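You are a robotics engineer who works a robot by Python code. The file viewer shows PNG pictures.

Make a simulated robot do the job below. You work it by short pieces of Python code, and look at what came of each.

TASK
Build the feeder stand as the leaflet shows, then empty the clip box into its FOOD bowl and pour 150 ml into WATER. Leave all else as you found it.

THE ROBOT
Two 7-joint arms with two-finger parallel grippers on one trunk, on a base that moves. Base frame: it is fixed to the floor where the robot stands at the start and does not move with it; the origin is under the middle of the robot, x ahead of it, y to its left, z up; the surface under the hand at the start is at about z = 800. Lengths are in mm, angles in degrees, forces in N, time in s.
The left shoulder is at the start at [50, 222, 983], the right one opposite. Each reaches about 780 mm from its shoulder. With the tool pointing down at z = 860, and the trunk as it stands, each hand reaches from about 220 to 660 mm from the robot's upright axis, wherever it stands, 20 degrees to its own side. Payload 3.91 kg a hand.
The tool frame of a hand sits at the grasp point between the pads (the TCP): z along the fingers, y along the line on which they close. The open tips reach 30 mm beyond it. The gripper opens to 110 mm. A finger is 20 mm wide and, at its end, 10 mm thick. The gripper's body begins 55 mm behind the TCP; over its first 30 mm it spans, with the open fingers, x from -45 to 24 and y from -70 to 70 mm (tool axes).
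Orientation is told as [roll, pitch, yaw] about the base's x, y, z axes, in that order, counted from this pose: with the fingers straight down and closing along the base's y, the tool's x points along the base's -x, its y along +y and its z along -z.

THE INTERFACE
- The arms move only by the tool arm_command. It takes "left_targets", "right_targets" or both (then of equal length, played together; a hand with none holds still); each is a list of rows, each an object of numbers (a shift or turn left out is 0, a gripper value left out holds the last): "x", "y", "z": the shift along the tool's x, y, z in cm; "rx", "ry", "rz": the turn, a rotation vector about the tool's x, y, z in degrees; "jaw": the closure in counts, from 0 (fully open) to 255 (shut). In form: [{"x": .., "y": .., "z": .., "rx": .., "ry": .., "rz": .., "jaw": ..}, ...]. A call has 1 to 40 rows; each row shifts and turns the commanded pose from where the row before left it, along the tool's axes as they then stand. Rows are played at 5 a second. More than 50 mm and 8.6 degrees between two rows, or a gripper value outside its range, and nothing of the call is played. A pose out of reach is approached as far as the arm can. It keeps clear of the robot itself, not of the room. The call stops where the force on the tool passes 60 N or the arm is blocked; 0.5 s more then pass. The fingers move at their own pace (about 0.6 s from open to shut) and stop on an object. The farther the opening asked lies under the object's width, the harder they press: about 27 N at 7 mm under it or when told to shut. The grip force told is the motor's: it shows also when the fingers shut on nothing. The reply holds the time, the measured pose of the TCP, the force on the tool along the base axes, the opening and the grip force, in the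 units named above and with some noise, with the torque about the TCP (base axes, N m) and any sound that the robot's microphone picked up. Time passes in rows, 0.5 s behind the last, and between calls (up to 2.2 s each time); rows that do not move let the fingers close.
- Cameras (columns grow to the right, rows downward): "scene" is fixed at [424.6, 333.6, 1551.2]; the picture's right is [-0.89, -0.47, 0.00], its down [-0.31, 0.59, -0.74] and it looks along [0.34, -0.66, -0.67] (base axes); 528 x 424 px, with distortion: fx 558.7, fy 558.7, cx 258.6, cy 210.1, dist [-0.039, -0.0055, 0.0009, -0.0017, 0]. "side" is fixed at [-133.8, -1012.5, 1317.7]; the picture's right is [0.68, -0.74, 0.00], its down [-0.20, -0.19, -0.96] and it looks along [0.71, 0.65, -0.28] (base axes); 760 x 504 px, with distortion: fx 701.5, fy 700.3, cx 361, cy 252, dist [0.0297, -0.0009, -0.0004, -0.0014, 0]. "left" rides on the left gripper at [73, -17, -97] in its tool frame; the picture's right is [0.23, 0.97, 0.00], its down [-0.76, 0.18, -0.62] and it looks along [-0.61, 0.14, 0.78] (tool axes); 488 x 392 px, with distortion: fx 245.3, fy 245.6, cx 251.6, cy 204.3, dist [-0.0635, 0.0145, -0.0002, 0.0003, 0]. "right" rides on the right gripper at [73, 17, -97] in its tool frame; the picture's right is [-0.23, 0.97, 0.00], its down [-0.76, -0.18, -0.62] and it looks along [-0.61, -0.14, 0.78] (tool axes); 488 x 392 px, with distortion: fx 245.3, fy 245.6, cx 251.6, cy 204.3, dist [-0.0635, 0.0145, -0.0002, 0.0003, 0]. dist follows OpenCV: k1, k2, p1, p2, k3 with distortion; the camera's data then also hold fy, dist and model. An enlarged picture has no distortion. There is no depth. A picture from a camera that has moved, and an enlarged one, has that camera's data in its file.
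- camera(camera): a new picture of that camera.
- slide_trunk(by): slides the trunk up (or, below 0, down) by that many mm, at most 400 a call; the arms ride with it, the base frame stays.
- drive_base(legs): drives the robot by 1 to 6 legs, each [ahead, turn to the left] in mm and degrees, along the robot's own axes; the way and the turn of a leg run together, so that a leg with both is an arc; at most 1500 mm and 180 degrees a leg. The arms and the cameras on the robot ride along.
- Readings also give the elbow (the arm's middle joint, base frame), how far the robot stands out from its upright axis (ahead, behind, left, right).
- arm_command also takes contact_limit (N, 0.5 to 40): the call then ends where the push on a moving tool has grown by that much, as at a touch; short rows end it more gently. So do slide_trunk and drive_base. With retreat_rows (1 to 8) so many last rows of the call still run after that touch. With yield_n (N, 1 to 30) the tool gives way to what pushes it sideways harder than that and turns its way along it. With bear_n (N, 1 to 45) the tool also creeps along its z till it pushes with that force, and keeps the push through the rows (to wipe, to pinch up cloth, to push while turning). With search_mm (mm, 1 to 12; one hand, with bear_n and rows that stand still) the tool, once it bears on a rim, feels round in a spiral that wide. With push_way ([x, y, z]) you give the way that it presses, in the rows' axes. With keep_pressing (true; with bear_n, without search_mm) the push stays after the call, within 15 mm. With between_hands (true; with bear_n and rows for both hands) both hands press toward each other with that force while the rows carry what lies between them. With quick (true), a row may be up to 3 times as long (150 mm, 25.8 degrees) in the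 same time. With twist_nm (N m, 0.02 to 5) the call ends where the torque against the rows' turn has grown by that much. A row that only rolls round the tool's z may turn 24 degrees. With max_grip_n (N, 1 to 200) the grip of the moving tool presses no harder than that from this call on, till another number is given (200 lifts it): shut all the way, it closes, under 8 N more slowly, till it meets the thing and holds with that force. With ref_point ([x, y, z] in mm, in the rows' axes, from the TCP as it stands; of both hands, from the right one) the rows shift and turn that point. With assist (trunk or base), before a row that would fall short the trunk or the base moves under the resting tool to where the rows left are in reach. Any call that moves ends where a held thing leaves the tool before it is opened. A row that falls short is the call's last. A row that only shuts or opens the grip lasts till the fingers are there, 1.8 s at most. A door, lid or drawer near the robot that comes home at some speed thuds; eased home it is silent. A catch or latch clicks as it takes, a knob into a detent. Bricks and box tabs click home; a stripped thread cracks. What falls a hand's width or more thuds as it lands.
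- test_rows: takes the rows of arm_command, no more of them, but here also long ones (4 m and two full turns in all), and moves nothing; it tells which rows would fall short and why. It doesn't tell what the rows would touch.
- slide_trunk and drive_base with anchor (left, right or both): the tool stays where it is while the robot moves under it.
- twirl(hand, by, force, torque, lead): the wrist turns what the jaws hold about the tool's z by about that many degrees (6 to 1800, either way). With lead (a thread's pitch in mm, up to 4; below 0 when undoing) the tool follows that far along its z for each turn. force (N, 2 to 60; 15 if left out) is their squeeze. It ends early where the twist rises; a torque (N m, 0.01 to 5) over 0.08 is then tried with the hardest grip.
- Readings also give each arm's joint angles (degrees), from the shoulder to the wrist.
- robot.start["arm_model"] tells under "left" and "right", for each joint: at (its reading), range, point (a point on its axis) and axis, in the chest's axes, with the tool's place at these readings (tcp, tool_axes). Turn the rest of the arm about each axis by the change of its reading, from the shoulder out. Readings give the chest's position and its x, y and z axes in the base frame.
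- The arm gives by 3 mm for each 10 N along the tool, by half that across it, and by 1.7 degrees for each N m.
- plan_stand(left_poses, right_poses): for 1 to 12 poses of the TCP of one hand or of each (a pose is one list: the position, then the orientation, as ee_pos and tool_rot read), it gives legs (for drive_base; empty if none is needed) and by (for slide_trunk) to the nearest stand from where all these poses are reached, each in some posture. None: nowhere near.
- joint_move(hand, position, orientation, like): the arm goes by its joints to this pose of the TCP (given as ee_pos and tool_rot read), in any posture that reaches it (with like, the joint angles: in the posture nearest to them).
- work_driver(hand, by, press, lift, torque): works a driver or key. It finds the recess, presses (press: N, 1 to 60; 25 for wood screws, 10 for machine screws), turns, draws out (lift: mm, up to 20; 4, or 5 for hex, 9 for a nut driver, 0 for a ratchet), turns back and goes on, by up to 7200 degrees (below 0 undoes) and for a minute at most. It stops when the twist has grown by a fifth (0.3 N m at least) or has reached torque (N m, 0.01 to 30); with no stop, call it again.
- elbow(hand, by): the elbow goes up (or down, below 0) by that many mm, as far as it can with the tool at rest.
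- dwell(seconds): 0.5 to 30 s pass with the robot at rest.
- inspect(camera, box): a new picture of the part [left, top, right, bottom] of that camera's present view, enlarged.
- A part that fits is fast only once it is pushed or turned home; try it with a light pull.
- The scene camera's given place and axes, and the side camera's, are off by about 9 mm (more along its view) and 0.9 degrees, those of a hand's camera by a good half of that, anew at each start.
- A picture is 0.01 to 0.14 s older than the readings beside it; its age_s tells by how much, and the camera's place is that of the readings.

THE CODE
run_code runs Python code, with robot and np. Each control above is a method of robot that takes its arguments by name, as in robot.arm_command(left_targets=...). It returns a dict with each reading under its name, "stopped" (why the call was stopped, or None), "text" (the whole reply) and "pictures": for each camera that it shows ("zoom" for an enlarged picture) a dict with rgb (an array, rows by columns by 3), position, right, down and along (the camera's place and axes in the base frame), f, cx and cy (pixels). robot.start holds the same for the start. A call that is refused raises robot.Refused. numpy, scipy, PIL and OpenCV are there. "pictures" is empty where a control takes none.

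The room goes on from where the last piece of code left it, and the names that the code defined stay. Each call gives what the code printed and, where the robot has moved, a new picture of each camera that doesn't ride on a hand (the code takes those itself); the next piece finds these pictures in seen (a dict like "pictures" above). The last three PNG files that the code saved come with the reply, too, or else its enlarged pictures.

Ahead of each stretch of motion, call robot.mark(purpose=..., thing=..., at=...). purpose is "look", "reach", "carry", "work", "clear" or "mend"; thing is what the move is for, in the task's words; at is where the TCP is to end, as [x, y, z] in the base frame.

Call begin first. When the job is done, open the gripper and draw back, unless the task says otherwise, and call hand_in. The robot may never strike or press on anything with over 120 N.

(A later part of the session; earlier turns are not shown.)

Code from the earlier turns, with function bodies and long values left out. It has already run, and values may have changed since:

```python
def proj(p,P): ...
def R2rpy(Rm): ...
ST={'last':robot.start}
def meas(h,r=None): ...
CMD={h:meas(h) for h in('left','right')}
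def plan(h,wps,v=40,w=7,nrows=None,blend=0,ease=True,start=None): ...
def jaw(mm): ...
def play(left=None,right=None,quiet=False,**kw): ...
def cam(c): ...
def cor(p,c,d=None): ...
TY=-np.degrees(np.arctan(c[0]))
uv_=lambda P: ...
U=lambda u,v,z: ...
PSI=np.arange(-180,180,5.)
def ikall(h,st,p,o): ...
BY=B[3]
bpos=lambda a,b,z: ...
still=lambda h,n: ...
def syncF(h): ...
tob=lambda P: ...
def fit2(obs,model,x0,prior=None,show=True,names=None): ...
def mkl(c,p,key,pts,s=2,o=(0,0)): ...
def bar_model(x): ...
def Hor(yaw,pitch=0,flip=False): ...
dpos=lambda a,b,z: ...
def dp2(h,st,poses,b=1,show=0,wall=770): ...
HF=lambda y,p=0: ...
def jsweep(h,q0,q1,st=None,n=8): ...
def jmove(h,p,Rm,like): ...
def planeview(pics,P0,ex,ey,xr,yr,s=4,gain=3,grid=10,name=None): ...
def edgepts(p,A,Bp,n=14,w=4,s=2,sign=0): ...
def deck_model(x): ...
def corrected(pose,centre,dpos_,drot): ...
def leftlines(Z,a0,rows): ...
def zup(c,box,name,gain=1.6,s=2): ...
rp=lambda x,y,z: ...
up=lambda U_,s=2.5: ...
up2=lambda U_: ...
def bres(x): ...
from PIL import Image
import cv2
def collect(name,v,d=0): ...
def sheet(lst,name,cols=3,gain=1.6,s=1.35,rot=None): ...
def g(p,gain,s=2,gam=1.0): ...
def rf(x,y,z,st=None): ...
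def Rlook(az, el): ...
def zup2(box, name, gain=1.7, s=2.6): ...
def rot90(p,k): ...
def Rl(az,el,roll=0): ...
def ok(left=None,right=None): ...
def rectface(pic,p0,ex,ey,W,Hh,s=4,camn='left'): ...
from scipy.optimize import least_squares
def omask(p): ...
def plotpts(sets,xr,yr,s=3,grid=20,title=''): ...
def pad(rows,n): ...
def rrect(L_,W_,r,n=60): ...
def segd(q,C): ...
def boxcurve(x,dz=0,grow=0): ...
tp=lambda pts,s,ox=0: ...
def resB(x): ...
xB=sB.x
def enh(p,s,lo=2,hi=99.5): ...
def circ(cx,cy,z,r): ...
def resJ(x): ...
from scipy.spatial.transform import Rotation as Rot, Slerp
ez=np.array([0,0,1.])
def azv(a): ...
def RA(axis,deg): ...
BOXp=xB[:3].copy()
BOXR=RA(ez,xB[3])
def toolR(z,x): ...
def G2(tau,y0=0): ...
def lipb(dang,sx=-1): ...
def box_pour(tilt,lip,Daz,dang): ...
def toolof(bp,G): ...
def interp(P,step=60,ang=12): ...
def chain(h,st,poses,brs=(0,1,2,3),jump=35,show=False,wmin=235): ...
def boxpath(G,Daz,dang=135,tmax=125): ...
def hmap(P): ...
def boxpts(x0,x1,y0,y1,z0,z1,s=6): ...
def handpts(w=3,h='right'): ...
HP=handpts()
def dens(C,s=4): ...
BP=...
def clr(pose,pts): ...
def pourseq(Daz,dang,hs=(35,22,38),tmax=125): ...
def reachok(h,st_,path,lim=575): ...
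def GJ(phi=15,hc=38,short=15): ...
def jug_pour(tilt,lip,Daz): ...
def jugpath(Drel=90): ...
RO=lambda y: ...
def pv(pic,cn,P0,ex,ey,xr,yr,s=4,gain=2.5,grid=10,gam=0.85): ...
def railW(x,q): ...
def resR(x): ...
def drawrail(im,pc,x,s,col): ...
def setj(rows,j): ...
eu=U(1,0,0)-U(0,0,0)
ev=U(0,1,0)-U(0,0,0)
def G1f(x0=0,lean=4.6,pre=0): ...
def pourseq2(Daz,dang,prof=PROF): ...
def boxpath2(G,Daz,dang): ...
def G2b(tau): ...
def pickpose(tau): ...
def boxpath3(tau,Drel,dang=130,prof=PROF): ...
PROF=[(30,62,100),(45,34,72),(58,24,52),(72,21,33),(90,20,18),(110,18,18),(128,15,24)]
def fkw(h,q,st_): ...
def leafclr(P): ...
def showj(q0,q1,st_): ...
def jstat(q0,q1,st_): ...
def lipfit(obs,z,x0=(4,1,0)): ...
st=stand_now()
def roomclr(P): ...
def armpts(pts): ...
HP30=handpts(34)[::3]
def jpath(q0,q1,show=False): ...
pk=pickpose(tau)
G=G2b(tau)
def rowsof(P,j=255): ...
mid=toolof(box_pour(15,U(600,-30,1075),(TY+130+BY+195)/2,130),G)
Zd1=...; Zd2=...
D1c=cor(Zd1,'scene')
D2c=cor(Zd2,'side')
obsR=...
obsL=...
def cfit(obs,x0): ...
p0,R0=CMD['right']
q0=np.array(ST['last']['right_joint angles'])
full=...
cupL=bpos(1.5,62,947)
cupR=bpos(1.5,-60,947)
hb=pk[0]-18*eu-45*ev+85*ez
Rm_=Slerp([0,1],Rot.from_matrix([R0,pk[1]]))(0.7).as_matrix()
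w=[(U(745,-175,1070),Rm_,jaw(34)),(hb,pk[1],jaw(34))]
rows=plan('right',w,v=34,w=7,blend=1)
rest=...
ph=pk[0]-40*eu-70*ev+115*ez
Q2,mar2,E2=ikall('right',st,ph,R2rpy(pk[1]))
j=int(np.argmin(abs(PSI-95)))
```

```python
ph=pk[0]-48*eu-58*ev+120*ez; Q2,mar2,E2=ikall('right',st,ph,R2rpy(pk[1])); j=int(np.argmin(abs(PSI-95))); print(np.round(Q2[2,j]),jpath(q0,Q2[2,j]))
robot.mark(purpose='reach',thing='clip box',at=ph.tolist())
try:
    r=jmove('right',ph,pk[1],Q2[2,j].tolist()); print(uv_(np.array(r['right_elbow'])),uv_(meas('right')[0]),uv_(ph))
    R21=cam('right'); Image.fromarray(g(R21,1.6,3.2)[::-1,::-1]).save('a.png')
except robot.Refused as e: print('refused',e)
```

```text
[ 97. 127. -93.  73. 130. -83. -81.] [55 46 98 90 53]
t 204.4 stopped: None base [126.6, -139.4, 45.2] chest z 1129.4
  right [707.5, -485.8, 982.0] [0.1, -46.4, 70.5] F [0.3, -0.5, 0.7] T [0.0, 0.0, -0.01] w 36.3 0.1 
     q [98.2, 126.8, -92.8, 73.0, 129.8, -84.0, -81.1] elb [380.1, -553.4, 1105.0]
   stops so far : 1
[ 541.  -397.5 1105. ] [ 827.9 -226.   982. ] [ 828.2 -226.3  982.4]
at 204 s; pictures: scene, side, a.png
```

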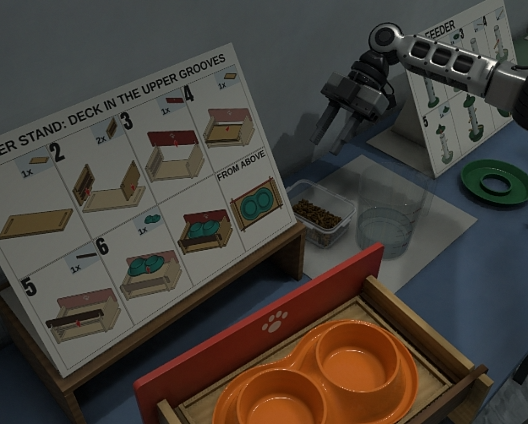

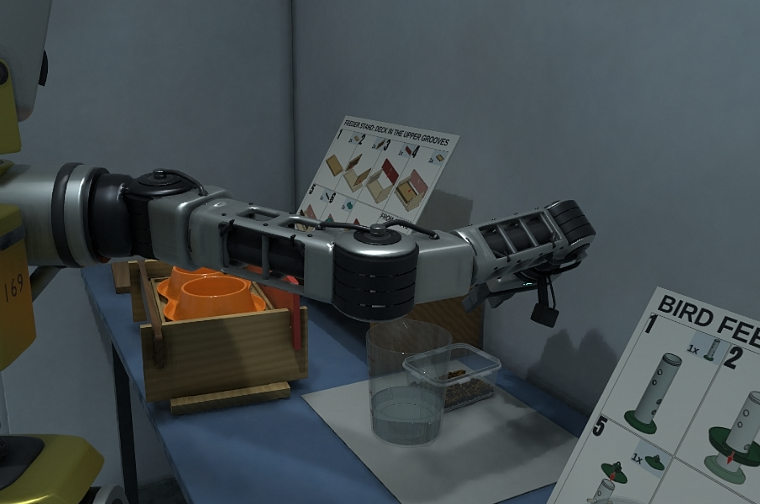

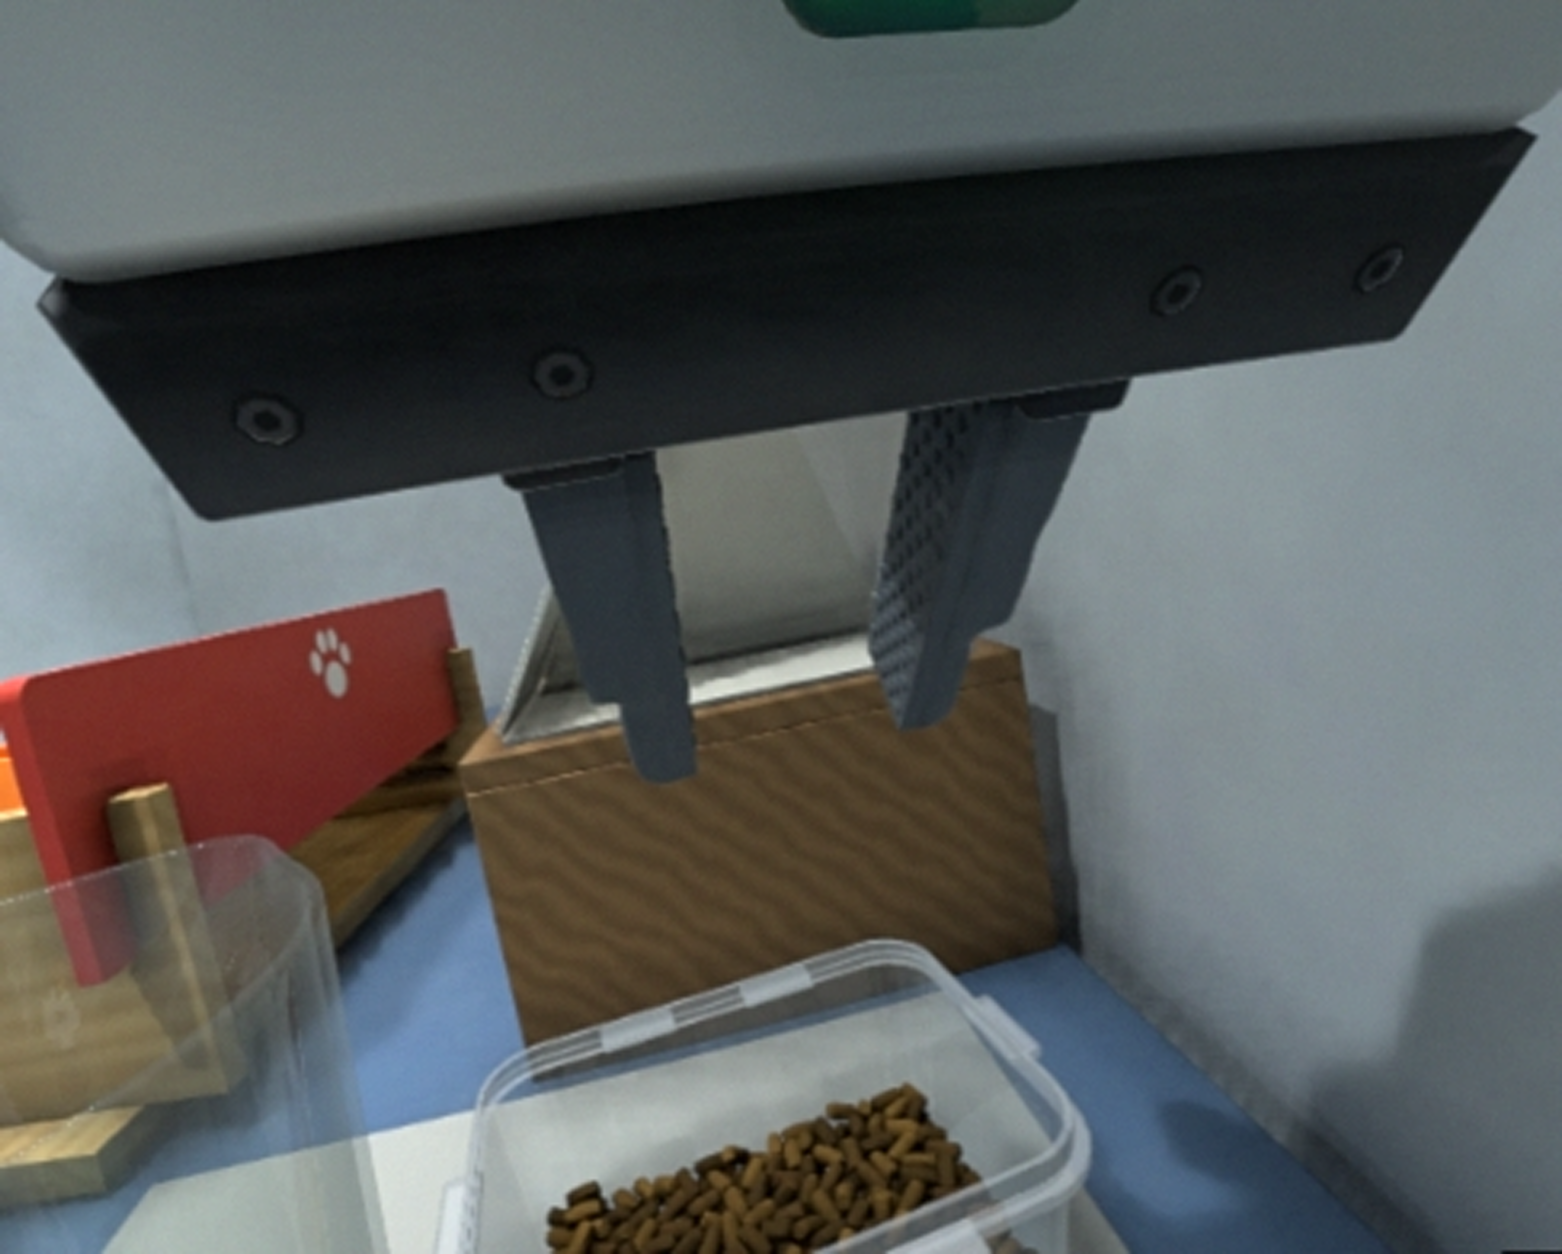

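```python
Z22=robot.inspect(camera='right',box=[130,0,370,130])['pictures']['zoom']; Z22c=cor(Z22,'right')
im=g(Z22,1.7,3).copy()
for q in proj(Z22c,dens(boxcurve(xB),4)): cv2.circle(im,(int(round((q[0]+.5)*3-.5)),int(round((q[1]+.5)*3-.5))),2,(255,0,0),-1)
for q in proj(Z22c,np.array([U(u_,v_,799.5) for u_ in (950,960) for v_ in range(-250,-50,10)])): cv2.circle(im,(int(round((q[0]+.5)*3-.5)),int(round((q[1]+.5)*3-.5))),2,(255,255,0),-1)
Image.fromarray(im[::-1,::-1]).save('a.png')
p0,R0=CMD['right']
for D_ in (185,195,205):
    full=interp([(p0,R0),(pk[0]-30*pk[1][:,2]+[0,0,25],pk[1]),pk,(pk[0]+[0,0,150],pk[1]),mid]+[toolof(b,G) for b in pourseq2(BY+D_,130,PROF)],step=70,ang=14)[1:]
    print(D_,len(full)); ok(right=rowsof(full))
```

```text
185 24
every row is in reach
195 25
every row is in reach
205 25
every row is in reach
at 204 s; pictures: scene, side, a.png
```

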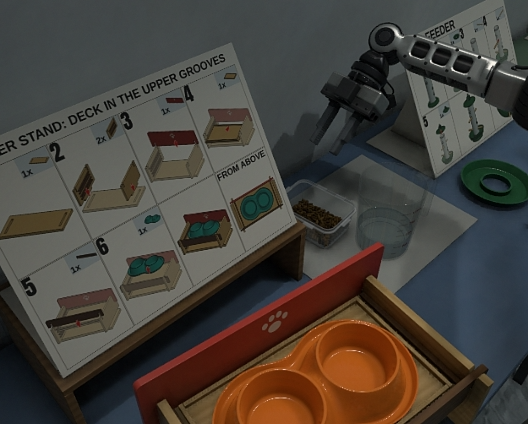

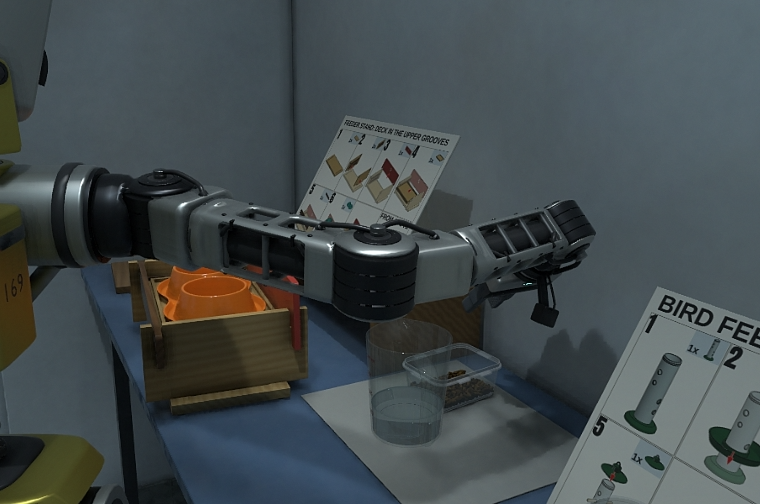

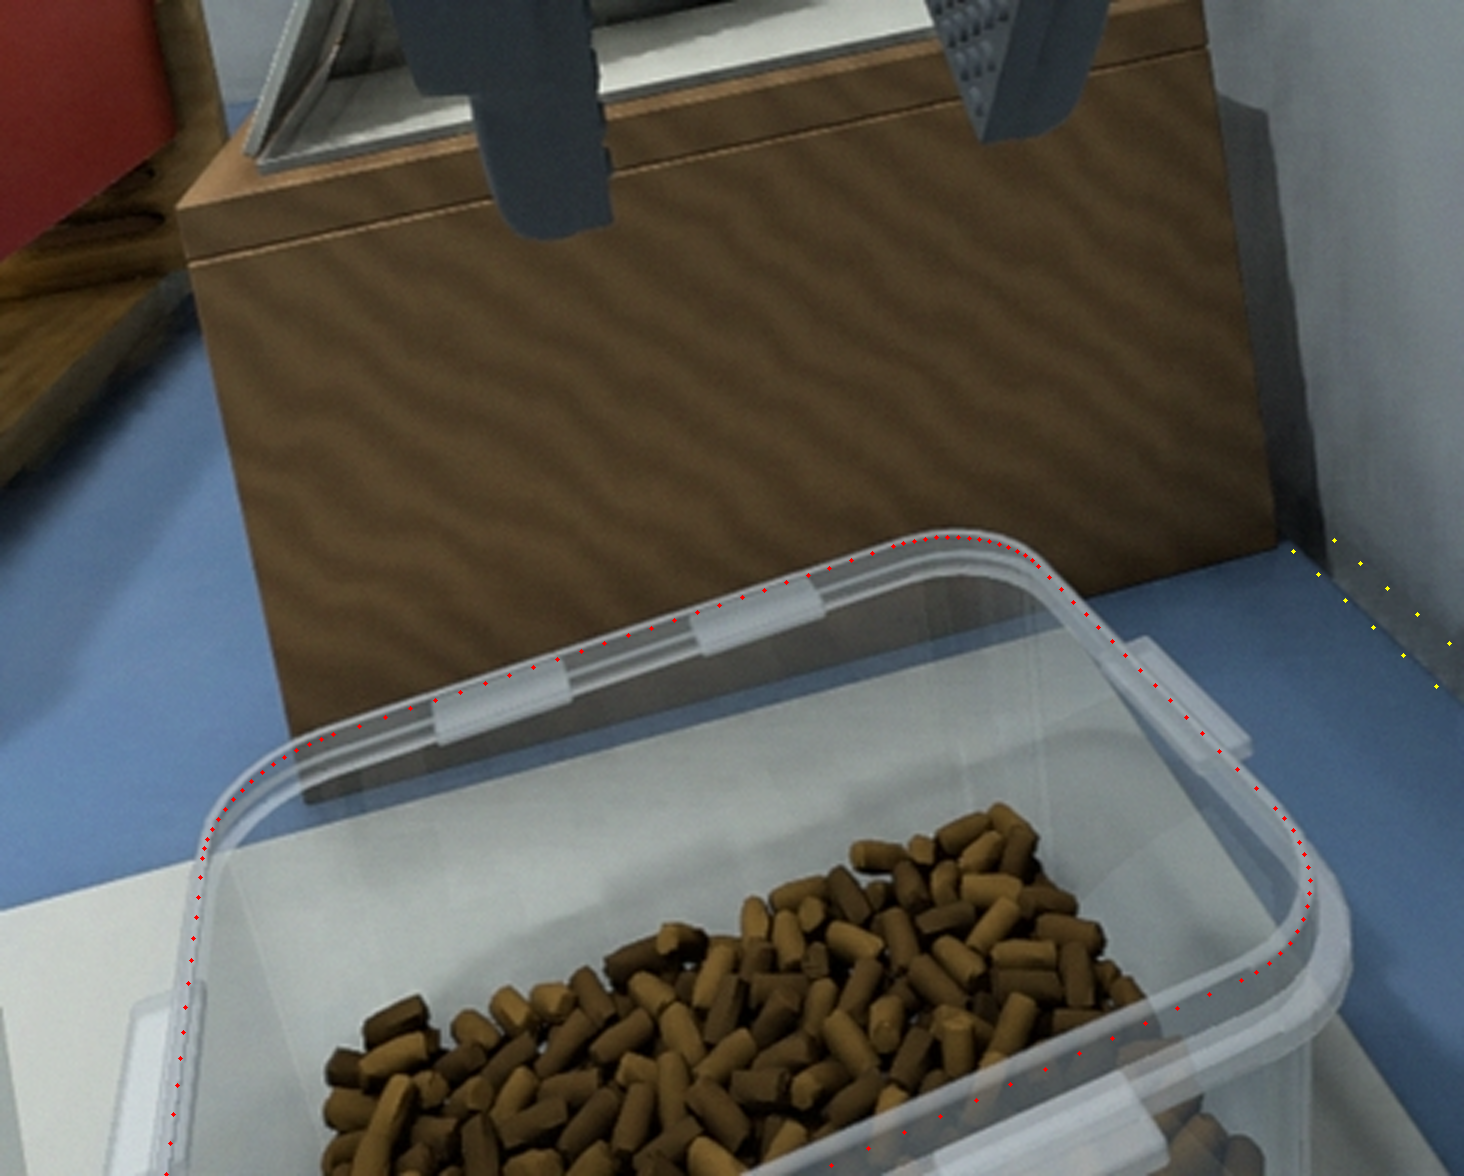

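```python
pk=(BOXp+BOXR@np.array([66.8,-6,4.5]),pk[1])
pre=pk[0]-22*pk[1][:,2]+[0,0,30]-2*eu
rows=plan('right',[(pre,pk[1],jaw(36)),(pk[0],pk[1],jaw(36))],v=18,w=5,blend=0)
for p,R_,j in rows: print(np.round(uv_(p)),roomclr(p+HP30@R_.T)[:3],end='; ')
robot.mark(purpose='reach',thing='clip box',at=pk[0].tolist())
r=play(right=rows); print(uv_(np.array(r['right_elbow'])),uv_(meas('right')[0]),uv_(pk[0]))
R22=cam('right'); Zb=robot.inspect(camera='scene',box=[275,140,385,255])['pictures']['zoom']
Image.fromarray(g(R22,1.6,3)[::-1,::-1]).save('a.png'); Image.fromarray(g(Zb,2.3,2.4)).save('b.png')
```

```text
[ 832. -222.  975.] [51, 999, 999]; [ 840. -215.  962.] [43, 999, 999]; [ 848. -207.  949.] [36, 999, 999]; [ 856. -200.  936.] [28, 999, 999]; [ 863. -193.  923.] [20, 999, 999]; [ 871. -186.  910.] [12, 999, 999]; [ 873. -180.  895.] [10, 999, 999]; [ 874. -174.  879.] [10, 999, 999]; [ 874. -170.  868.] [9, 999, 999]; [ 875. -168.  863.] [9, 999, 999]; t 206.8 stopped: None base [126.6, -139.4, 45.2] chest z 1129.4
  right [770.2, -447.4, 861.3] [0.2, -45.7, 70.8] F [-0.3, 1.4, -0.5] T [0.0, -0.01, 0.0] w 36.3 0.0 
     q [115.3, 113.0, -126.6, 57.4, 136.8, -70.5, -93.6] elb [454.0, -520.4, 1072.9]
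   right joints allow a turn about the tool's z of : [270.0, -80.0]
   stops so far : 1
[ 599.9 -342.1 1072.9] [ 874.5 -169.1  861.3] [ 874.7 -168.5  862.9]
at 207 s; pictures: scene, side, a.png, b.png
```

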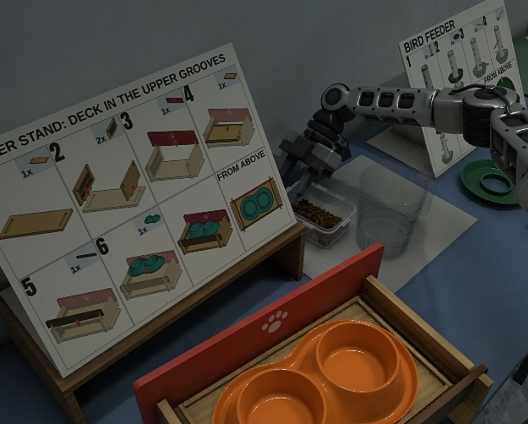

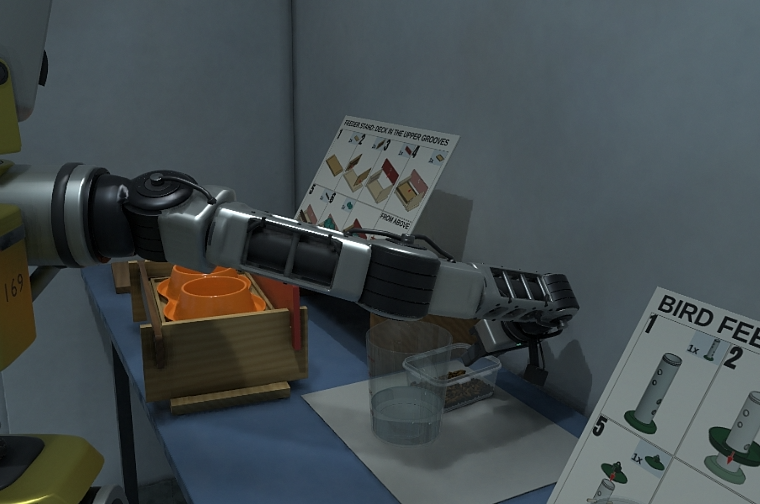

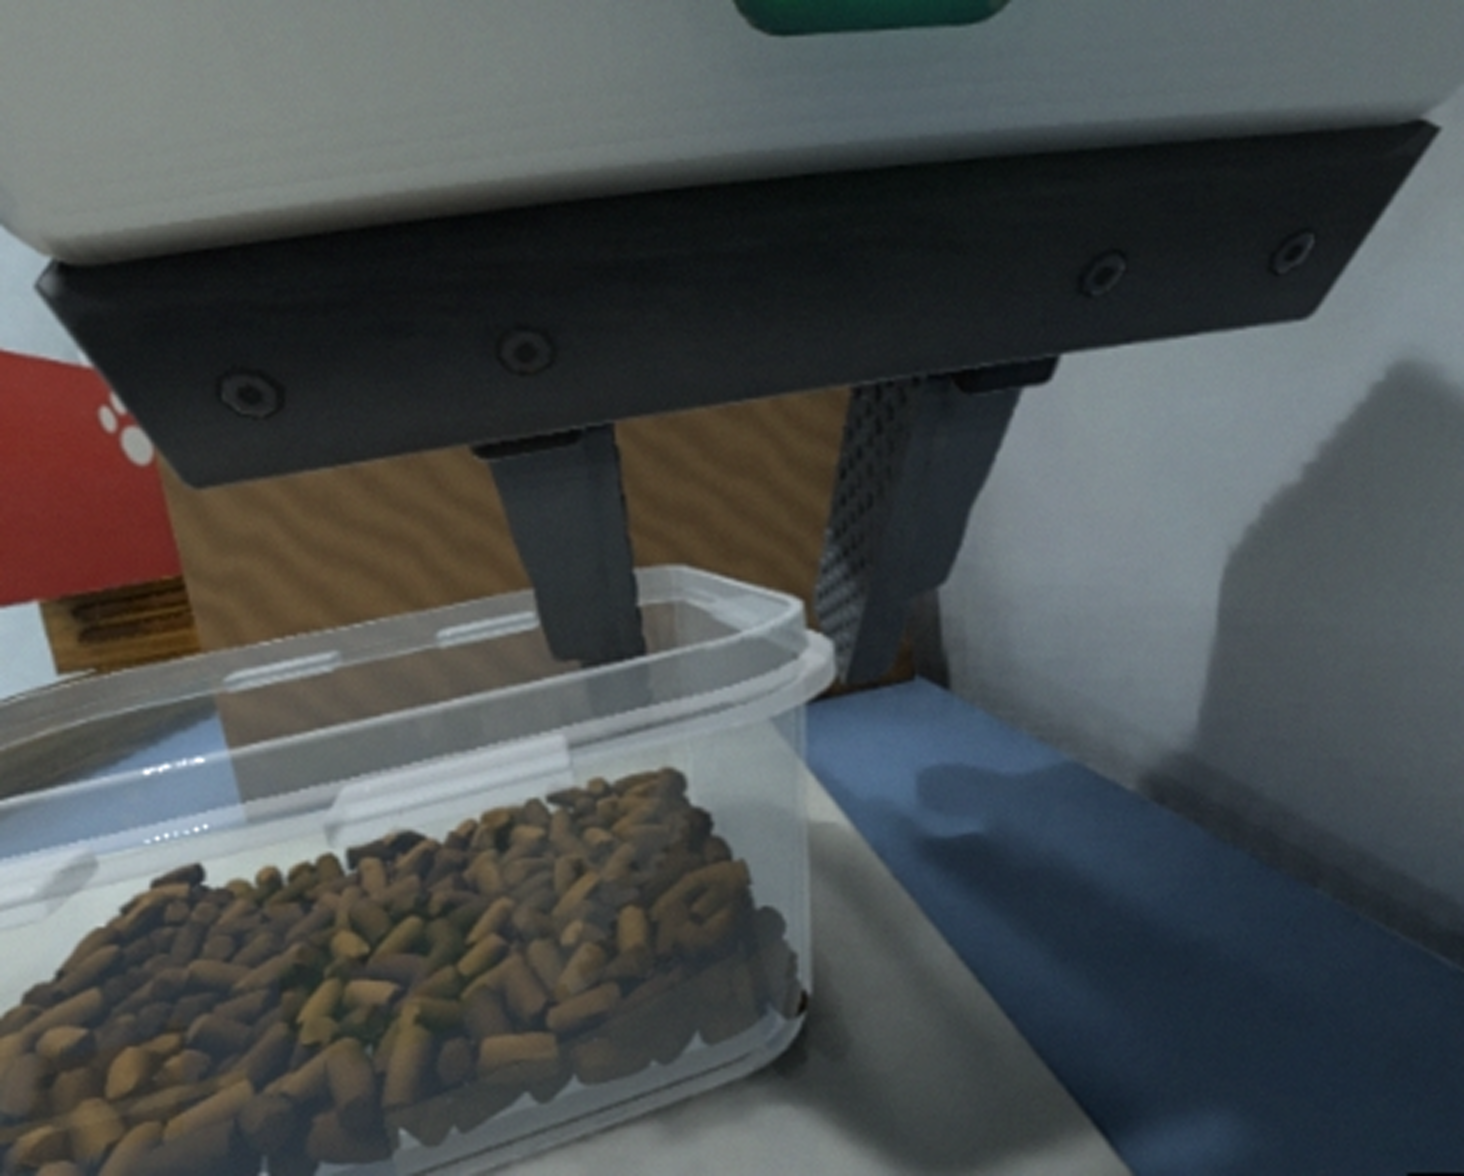

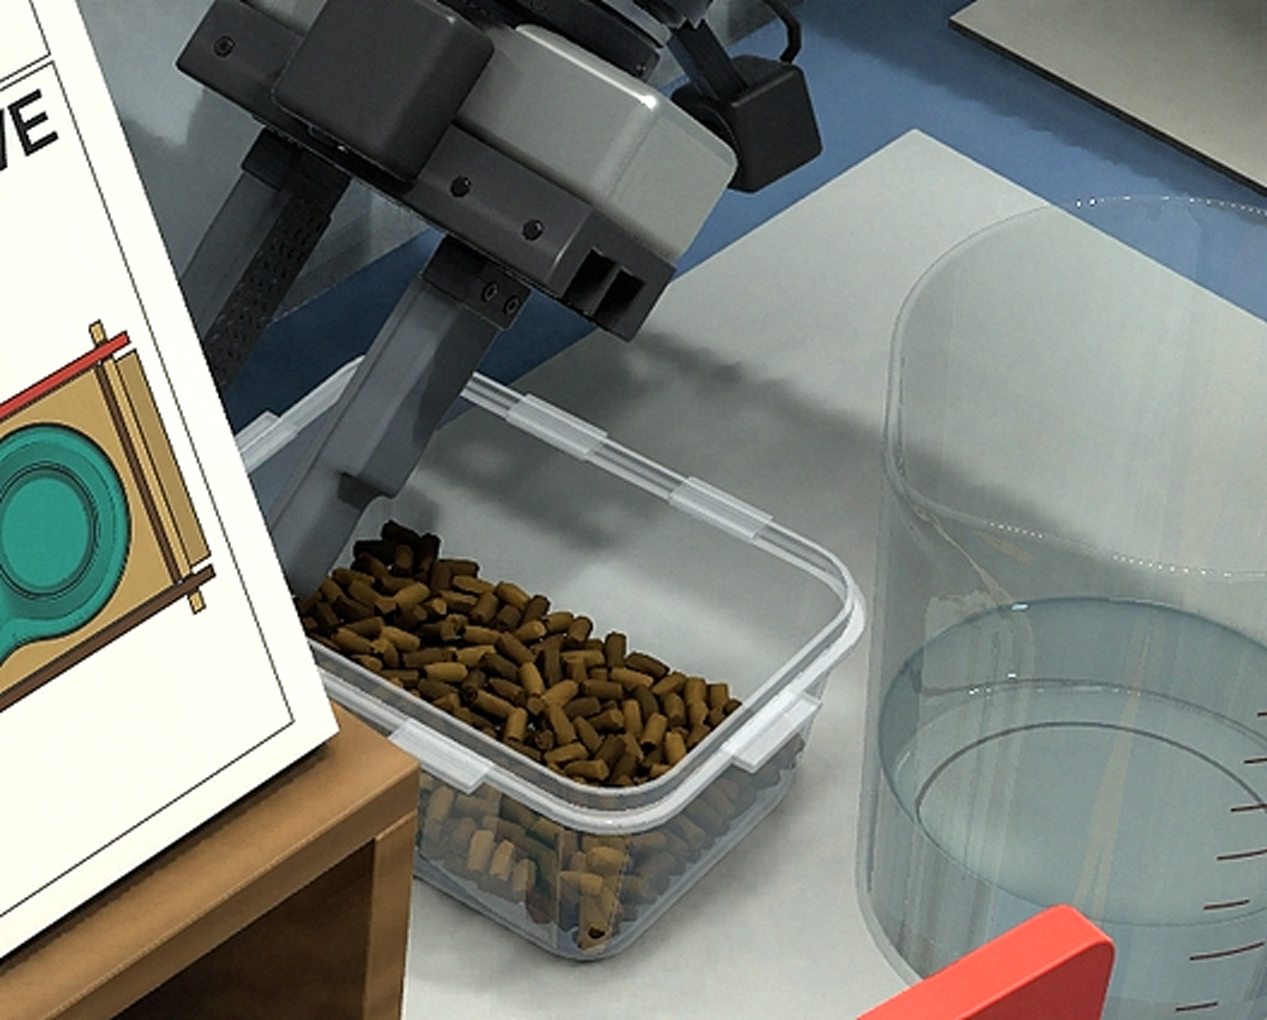

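```python
p0,R0=CMD['right']
rows=[(p0,R0,jaw(24)),(p0,R0,jaw(15)),(p0,R0,jaw(8)),(p0,R0,255),(p0,R0,255),(p0,R0,255)]
robot.mark(purpose='reach',thing='clip box',at=p0.tolist())
r=play(right=rows); PICKB=meas('right')
p1=p0+[0,0,60]+16*ev
robot.mark(purpose='carry',thing='clip box',at=p1.tolist())
if r['right_grip_width']>1 and r['right_gripper_force']>15:
    r=play(right=setj(plan('right',[(p1,R0,255)],v=14,w=5),255))
R23=cam('right'); Zb=robot.inspect(camera='scene',box=[270,135,380,250])['pictures']['zoom']; Zb2=robot.inspect(camera='side',box=[385,290,535,400])['pictures']['zoom']
Image.fromarray(g(R23,1.6,3)[::-1,::-1]).save('a.png'); Image.fromarray(g(Zb,2.3,2.4)).save('b.png'); Image.fromarray(g(Zb2,2.4,2)).save('c.png')
```

```text
t 208.8 stopped: None base [126.6, -139.4, 45.2] chest z 1129.4
  right [771.5, -447.5, 863.0] [0.7, -46.0, 70.6] F [-0.1, 0.2, 4.6] T [0.31, 0.35, 0.03] w 12.4 25.4 
     q [115.7, 112.7, -127.0, 56.6, 137.3, -71.3, -94.0] elb [456.1, -523.0, 1073.3]
   left_mean force : [0.08, 0.19, -0.09]
   right_mean force : [-0.34, -0.03, 1.58]
   right joints allow a turn about the tool's z of : [270.0, -80.0]
   stops so far : 1
t 210.3 stopped: None base [126.6, -139.4, 45.2] chest z 1129.4
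  right [775.7, -433.1, 922.7] [-0.6, -45.6, 71.5] F [-0.2, 0.8, -0.2] T [-0.02, -0.07, 0.0] w 11.3 21.4 
     q [107.4, 113.9, -110.3, 64.6, 131.2, -73.5, -83.8] elb [446.6, -529.5, 1092.8]
   right joints allow a turn about the tool's z of : [270.0, -90.0]
   stops so far : 1
at 210 s; pictures: scene, side, a.png, b.png, c.png
```

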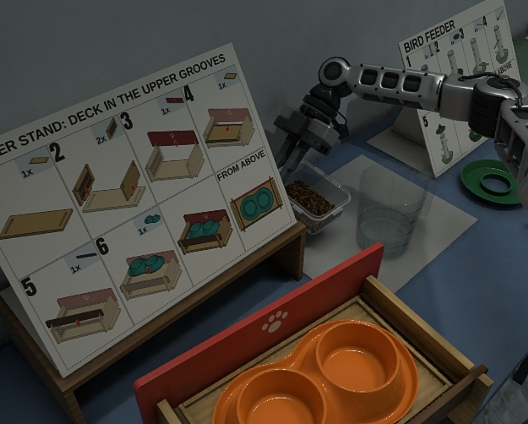

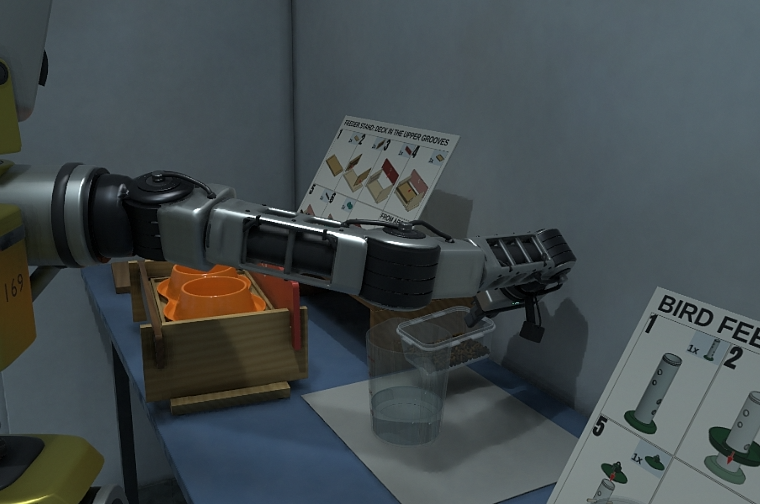

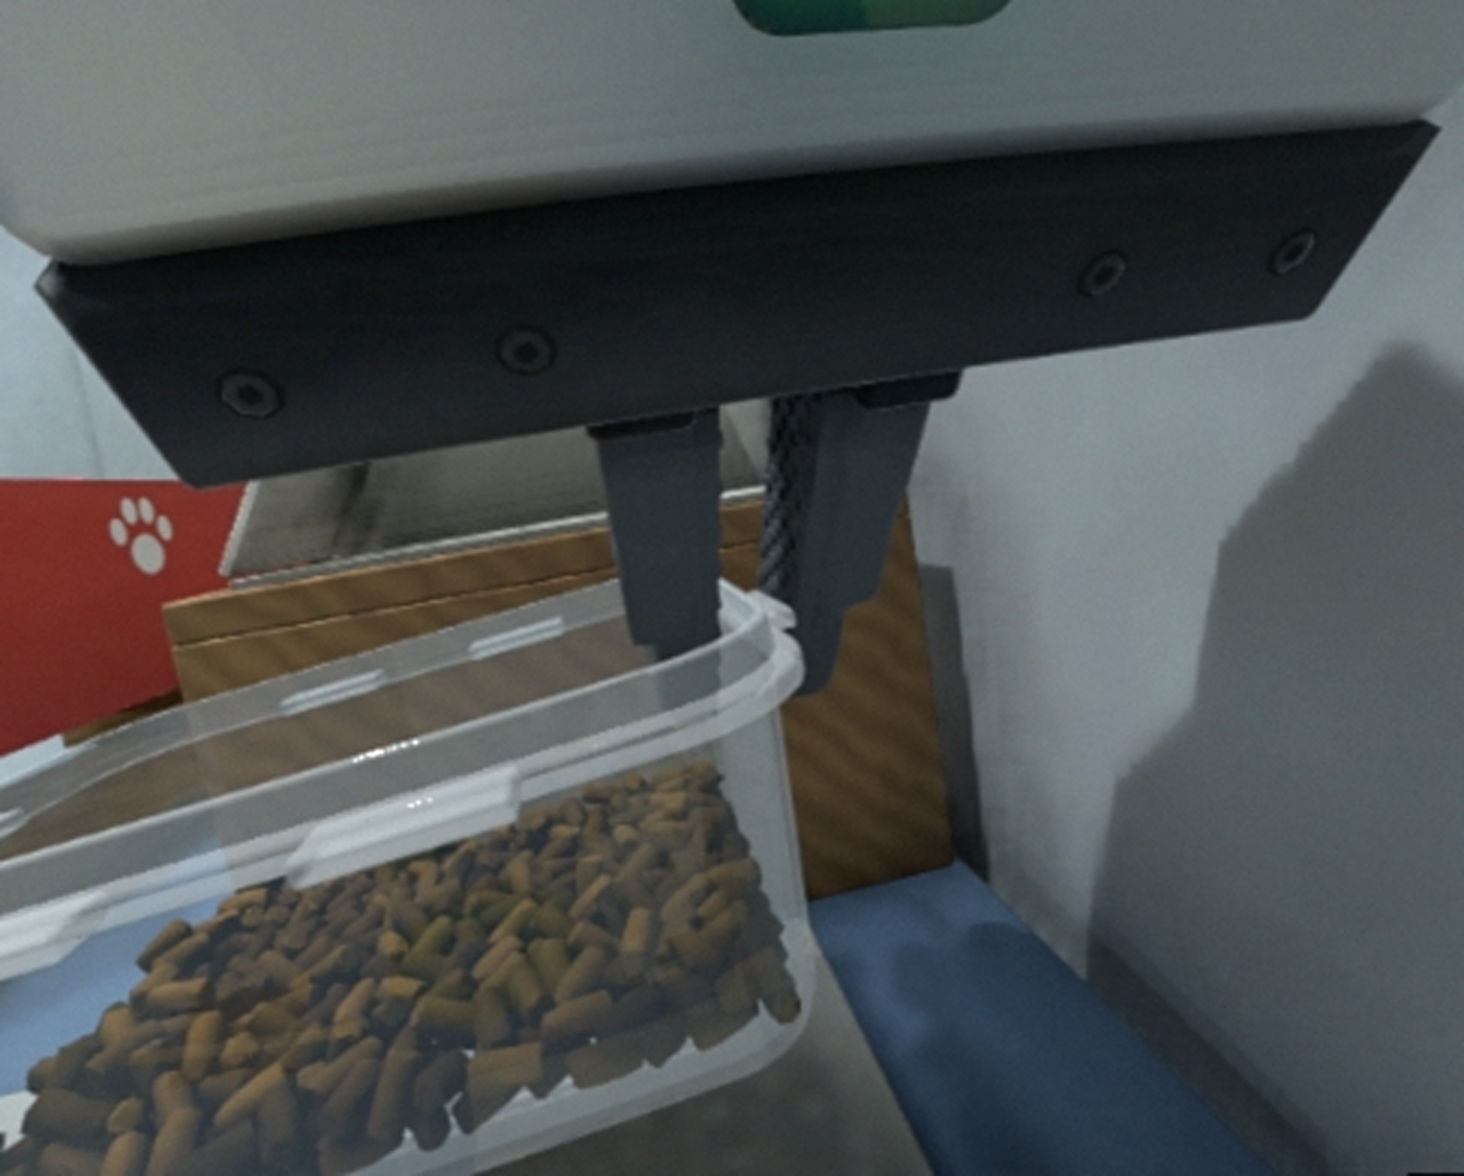

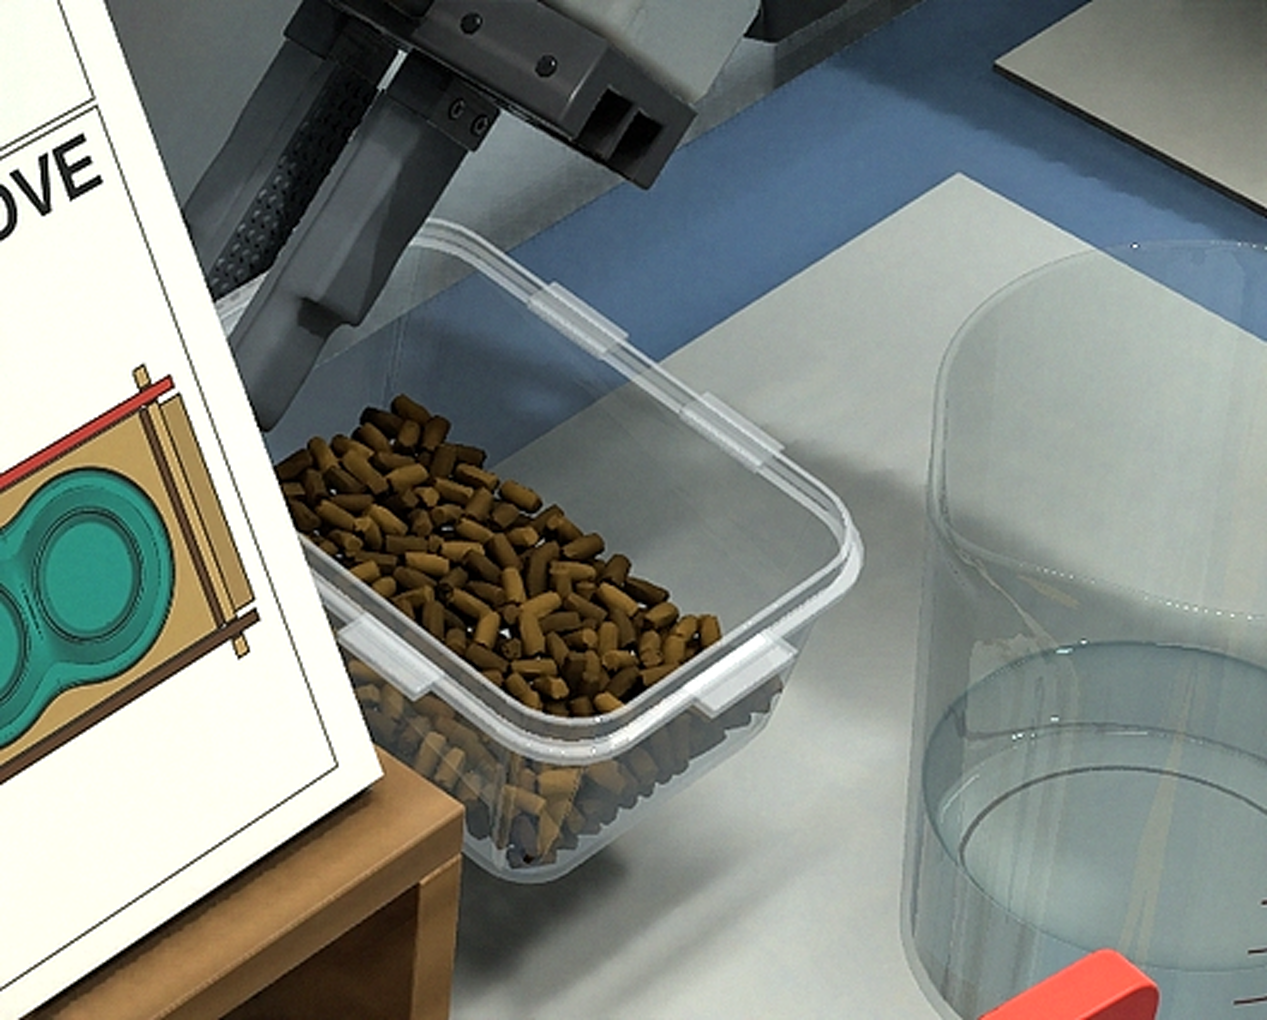

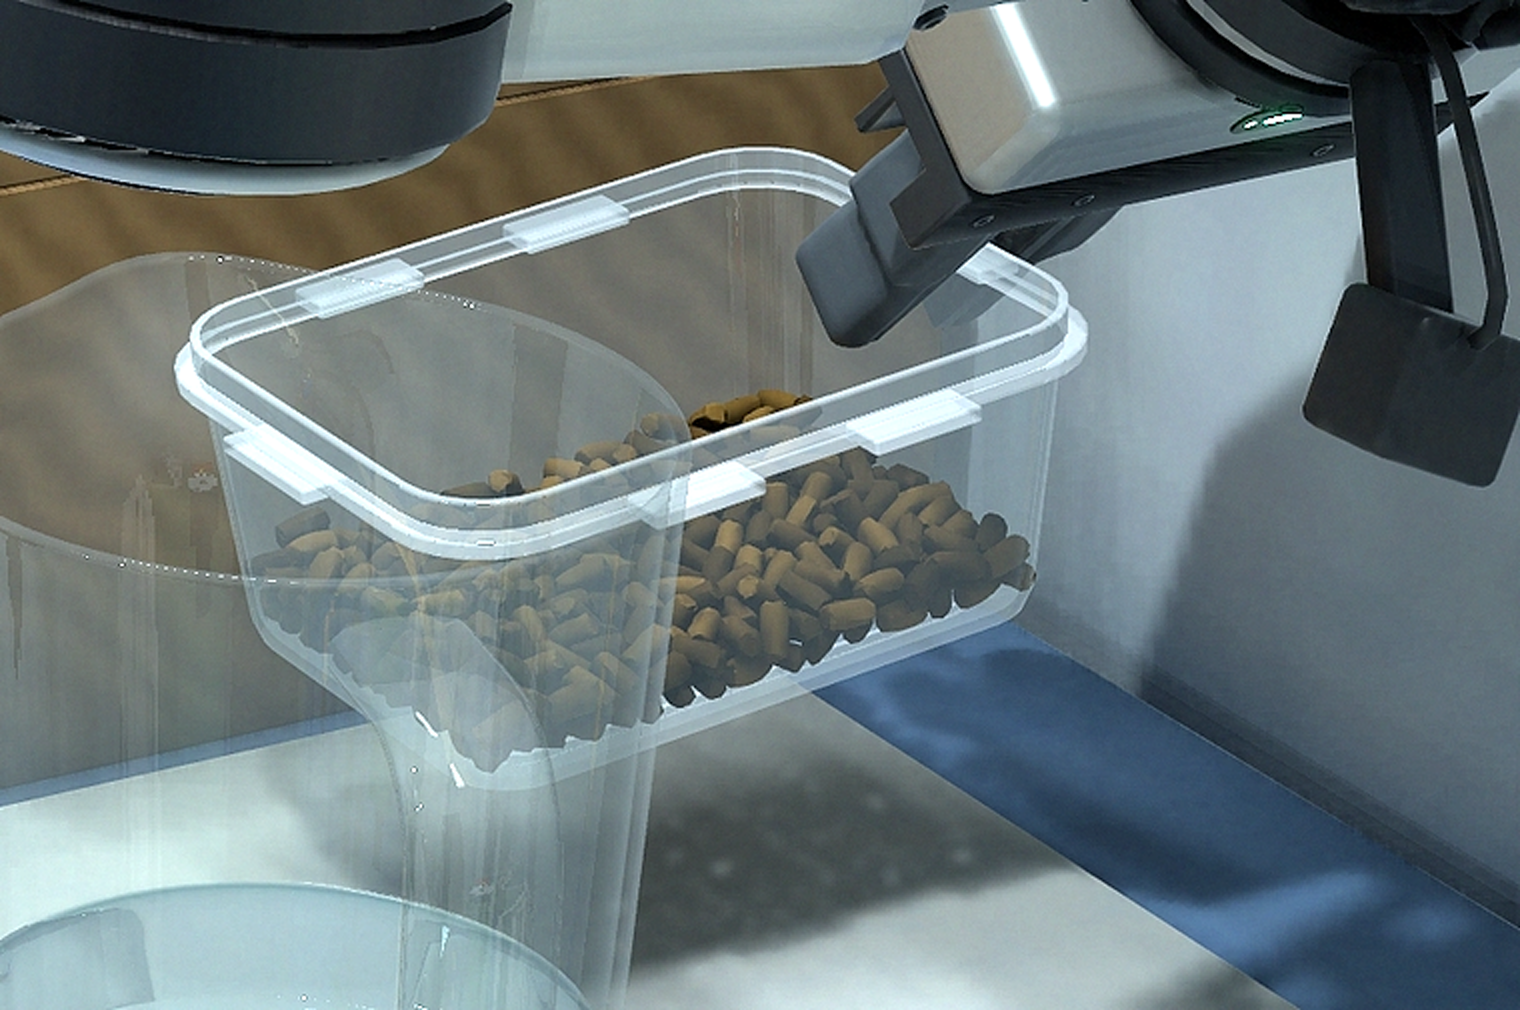

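```python
RIM=np.c_[rrect(132.4,97.2,18.3),np.zeros(65)]
def boxfit(obs,p0_,R0_):
    def pose(x): return p0_+x[:3],Rot.from_rotvec(np.radians(x[3:])).as_matrix()@R0_
    def res(x):
        p,R_=pose(x); C=p+RIM@R_.T; o=[]
        for pc,pts in obs:
            cc=proj(pc,C); sc=np.linalg.norm(np.array(pc['position'])-p)/pc['f']; o+=[segd(q,cc)*sc for q in pts]
        return np.array(o)
    s=least_squares(res,np.zeros(6)); return pose(s.x),np.sqrt(np.mean(s.fun**2))
obs=[(cor(Zb2,'side'),tp([(194,340),(212,312),(290,284),(480,224),(690,160),(750,149),(820,160),(1020,256),(1058,282),(1066,300),(1045,326),(960,356),(760,425),(560,490),(490,501),(430,493),(380,467),(260,395),(205,360)],2)),
     (cor(Zb,'scene'),tp([(440,220),(470,233),(530,277),(680,385),(810,474),(845,512),(846,545),(815,583),(720,652),(635,716),(585,729),(530,714),(440,648),(330,562)],2.4))]
tpose=meas('right')
bp,rms=boxfit(obs,tpose[0]+RA(ez,TY)@np.array([-67,6,-10.]),RA(ez,TY)@RA([0,1,0],-4.6)); print(np.round(uv_(bp[0]),1),np.round(Rot.from_matrix(RA(ez,-TY)@bp[1]).as_euler('xyz',degrees=True),1),rms)
GB=(bp[1].T@(tpose[0]-bp[0]),bp[1].T@tpose[1]); print(np.round(GB[0],1),np.round(Rot.from_matrix(GB[1]@G2b(46)[1].T).as_rotvec(degrees=True),1))
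Cn=[bp[0]+bp[1]@lipb(130),bp[0]+bp[1]@np.array([-60,-43,0])]; print(np.round([uv_(c_) for c_ in Cn],1))
```

```text
[ 807.7 -149.   911.6] [-0.4 -5.9  1. ] 0.5358117830944872
[68.  -6.   4.1] [-0.1  0.9 -0.7]
[[ 747.6 -105.7  905.2]
 [ 748.7 -193.   905.7]]
at 210 s; pictures: none, as the robot has not moved
```

```python
print(PROF, cupL, cupR, tob(cupL), tob(cupR))
print('GB',GB[0].round(1)); print(GB[1].round(3)); print('G',G[0].round(1))
print(BP.min(0),BP.max(0),BP.shape, HP.min(0),HP.max(0))
p0,R0=meas('right'); print(p0,uv_(p0), CMD['right'][0])
for D_ in (185,195,205):
    S=pourseq2(BY+D_,130,PROF)
    print(D_,[ (int(clr(b,BP)),int(clr(toolof(b,GB),HP))) for b in S])
for c in ('scene','side','right'):
    pic=cam(c); Image.fromarray(pic['rgb']).save(f'/tmp/{c}.png')
```

```text
[(30, 62, 100), (45, 34, 72), (58, 24, 52), (72, 21, 33), (90, 20, 18), (110, 18, 18), (128, 15, 24)] [561.5  22.6 947. ] [506.4 -86.2 947. ] [[  1.5  62.  129.6]] [[  1.5 -60.  129.6]]
GB [68.  -6.   4.1]
[[-0.1 -1.  -0.1]
 [-0.7  0.   0.7]
 [-0.7  0.1 -0.7]]
G [68.3 -6.   4. ]
[-69.7 -52.1 -58. ] [69.7 52.1  0. ] (2100, 3) [ -57.9  -66.  -232. ] [95. 66. 30.]
[ 775.7 -433.1  922.7] [ 875.  -153.8  922.7] [ 775.8 -431.7  922.9]
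185 [(8, 165), (4, 82), (5, 86), (14, 153), (17, 109), (29, 94), (45, 61)]
195 [(8, 144), (4, 81), (3, 139), (8, 138), (17, 109), (29, 94), (45, 61)]
205 [(10, 89), (4, 134), (5, 133), (8, 133), (17, 109), (29, 97), (43, 61)]
at 210 s; pictures: scene.png, side.png, right.png
```

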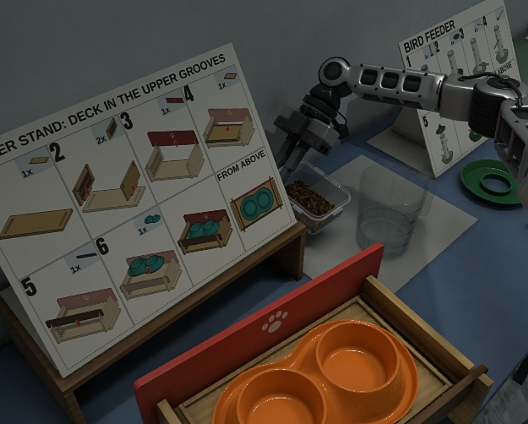

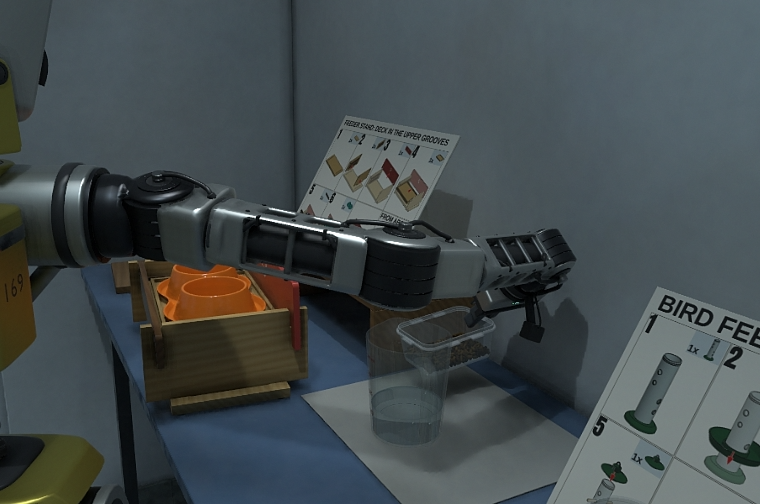

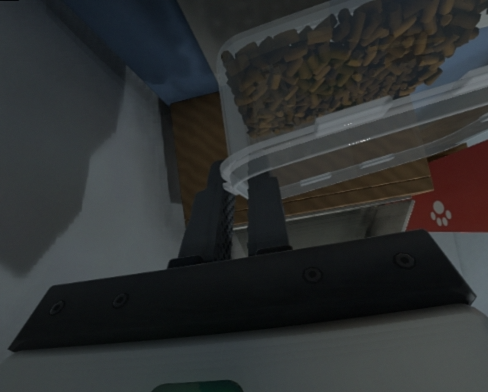

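```python
a=robot.inspect(camera='scene',box=[210,160,300,245])['pictures']['zoom']
b=robot.inspect(camera='scene',box=[210,310,430,424])['pictures']['zoom']
c=robot.inspect(camera='scene',box=[110,200,200,320])['pictures']['zoom']
for n,p_ in zip('abc',(a,b,c)):
    im=np.clip((p_['rgb']/255.)**0.8*1.6,0,1)
    Image.fromarray((im*255).astype('uint8')).save(f'/tmp/z{n}.png')
```

```text
at 210 s; pictures: za.png, zb.png, zc.png
```

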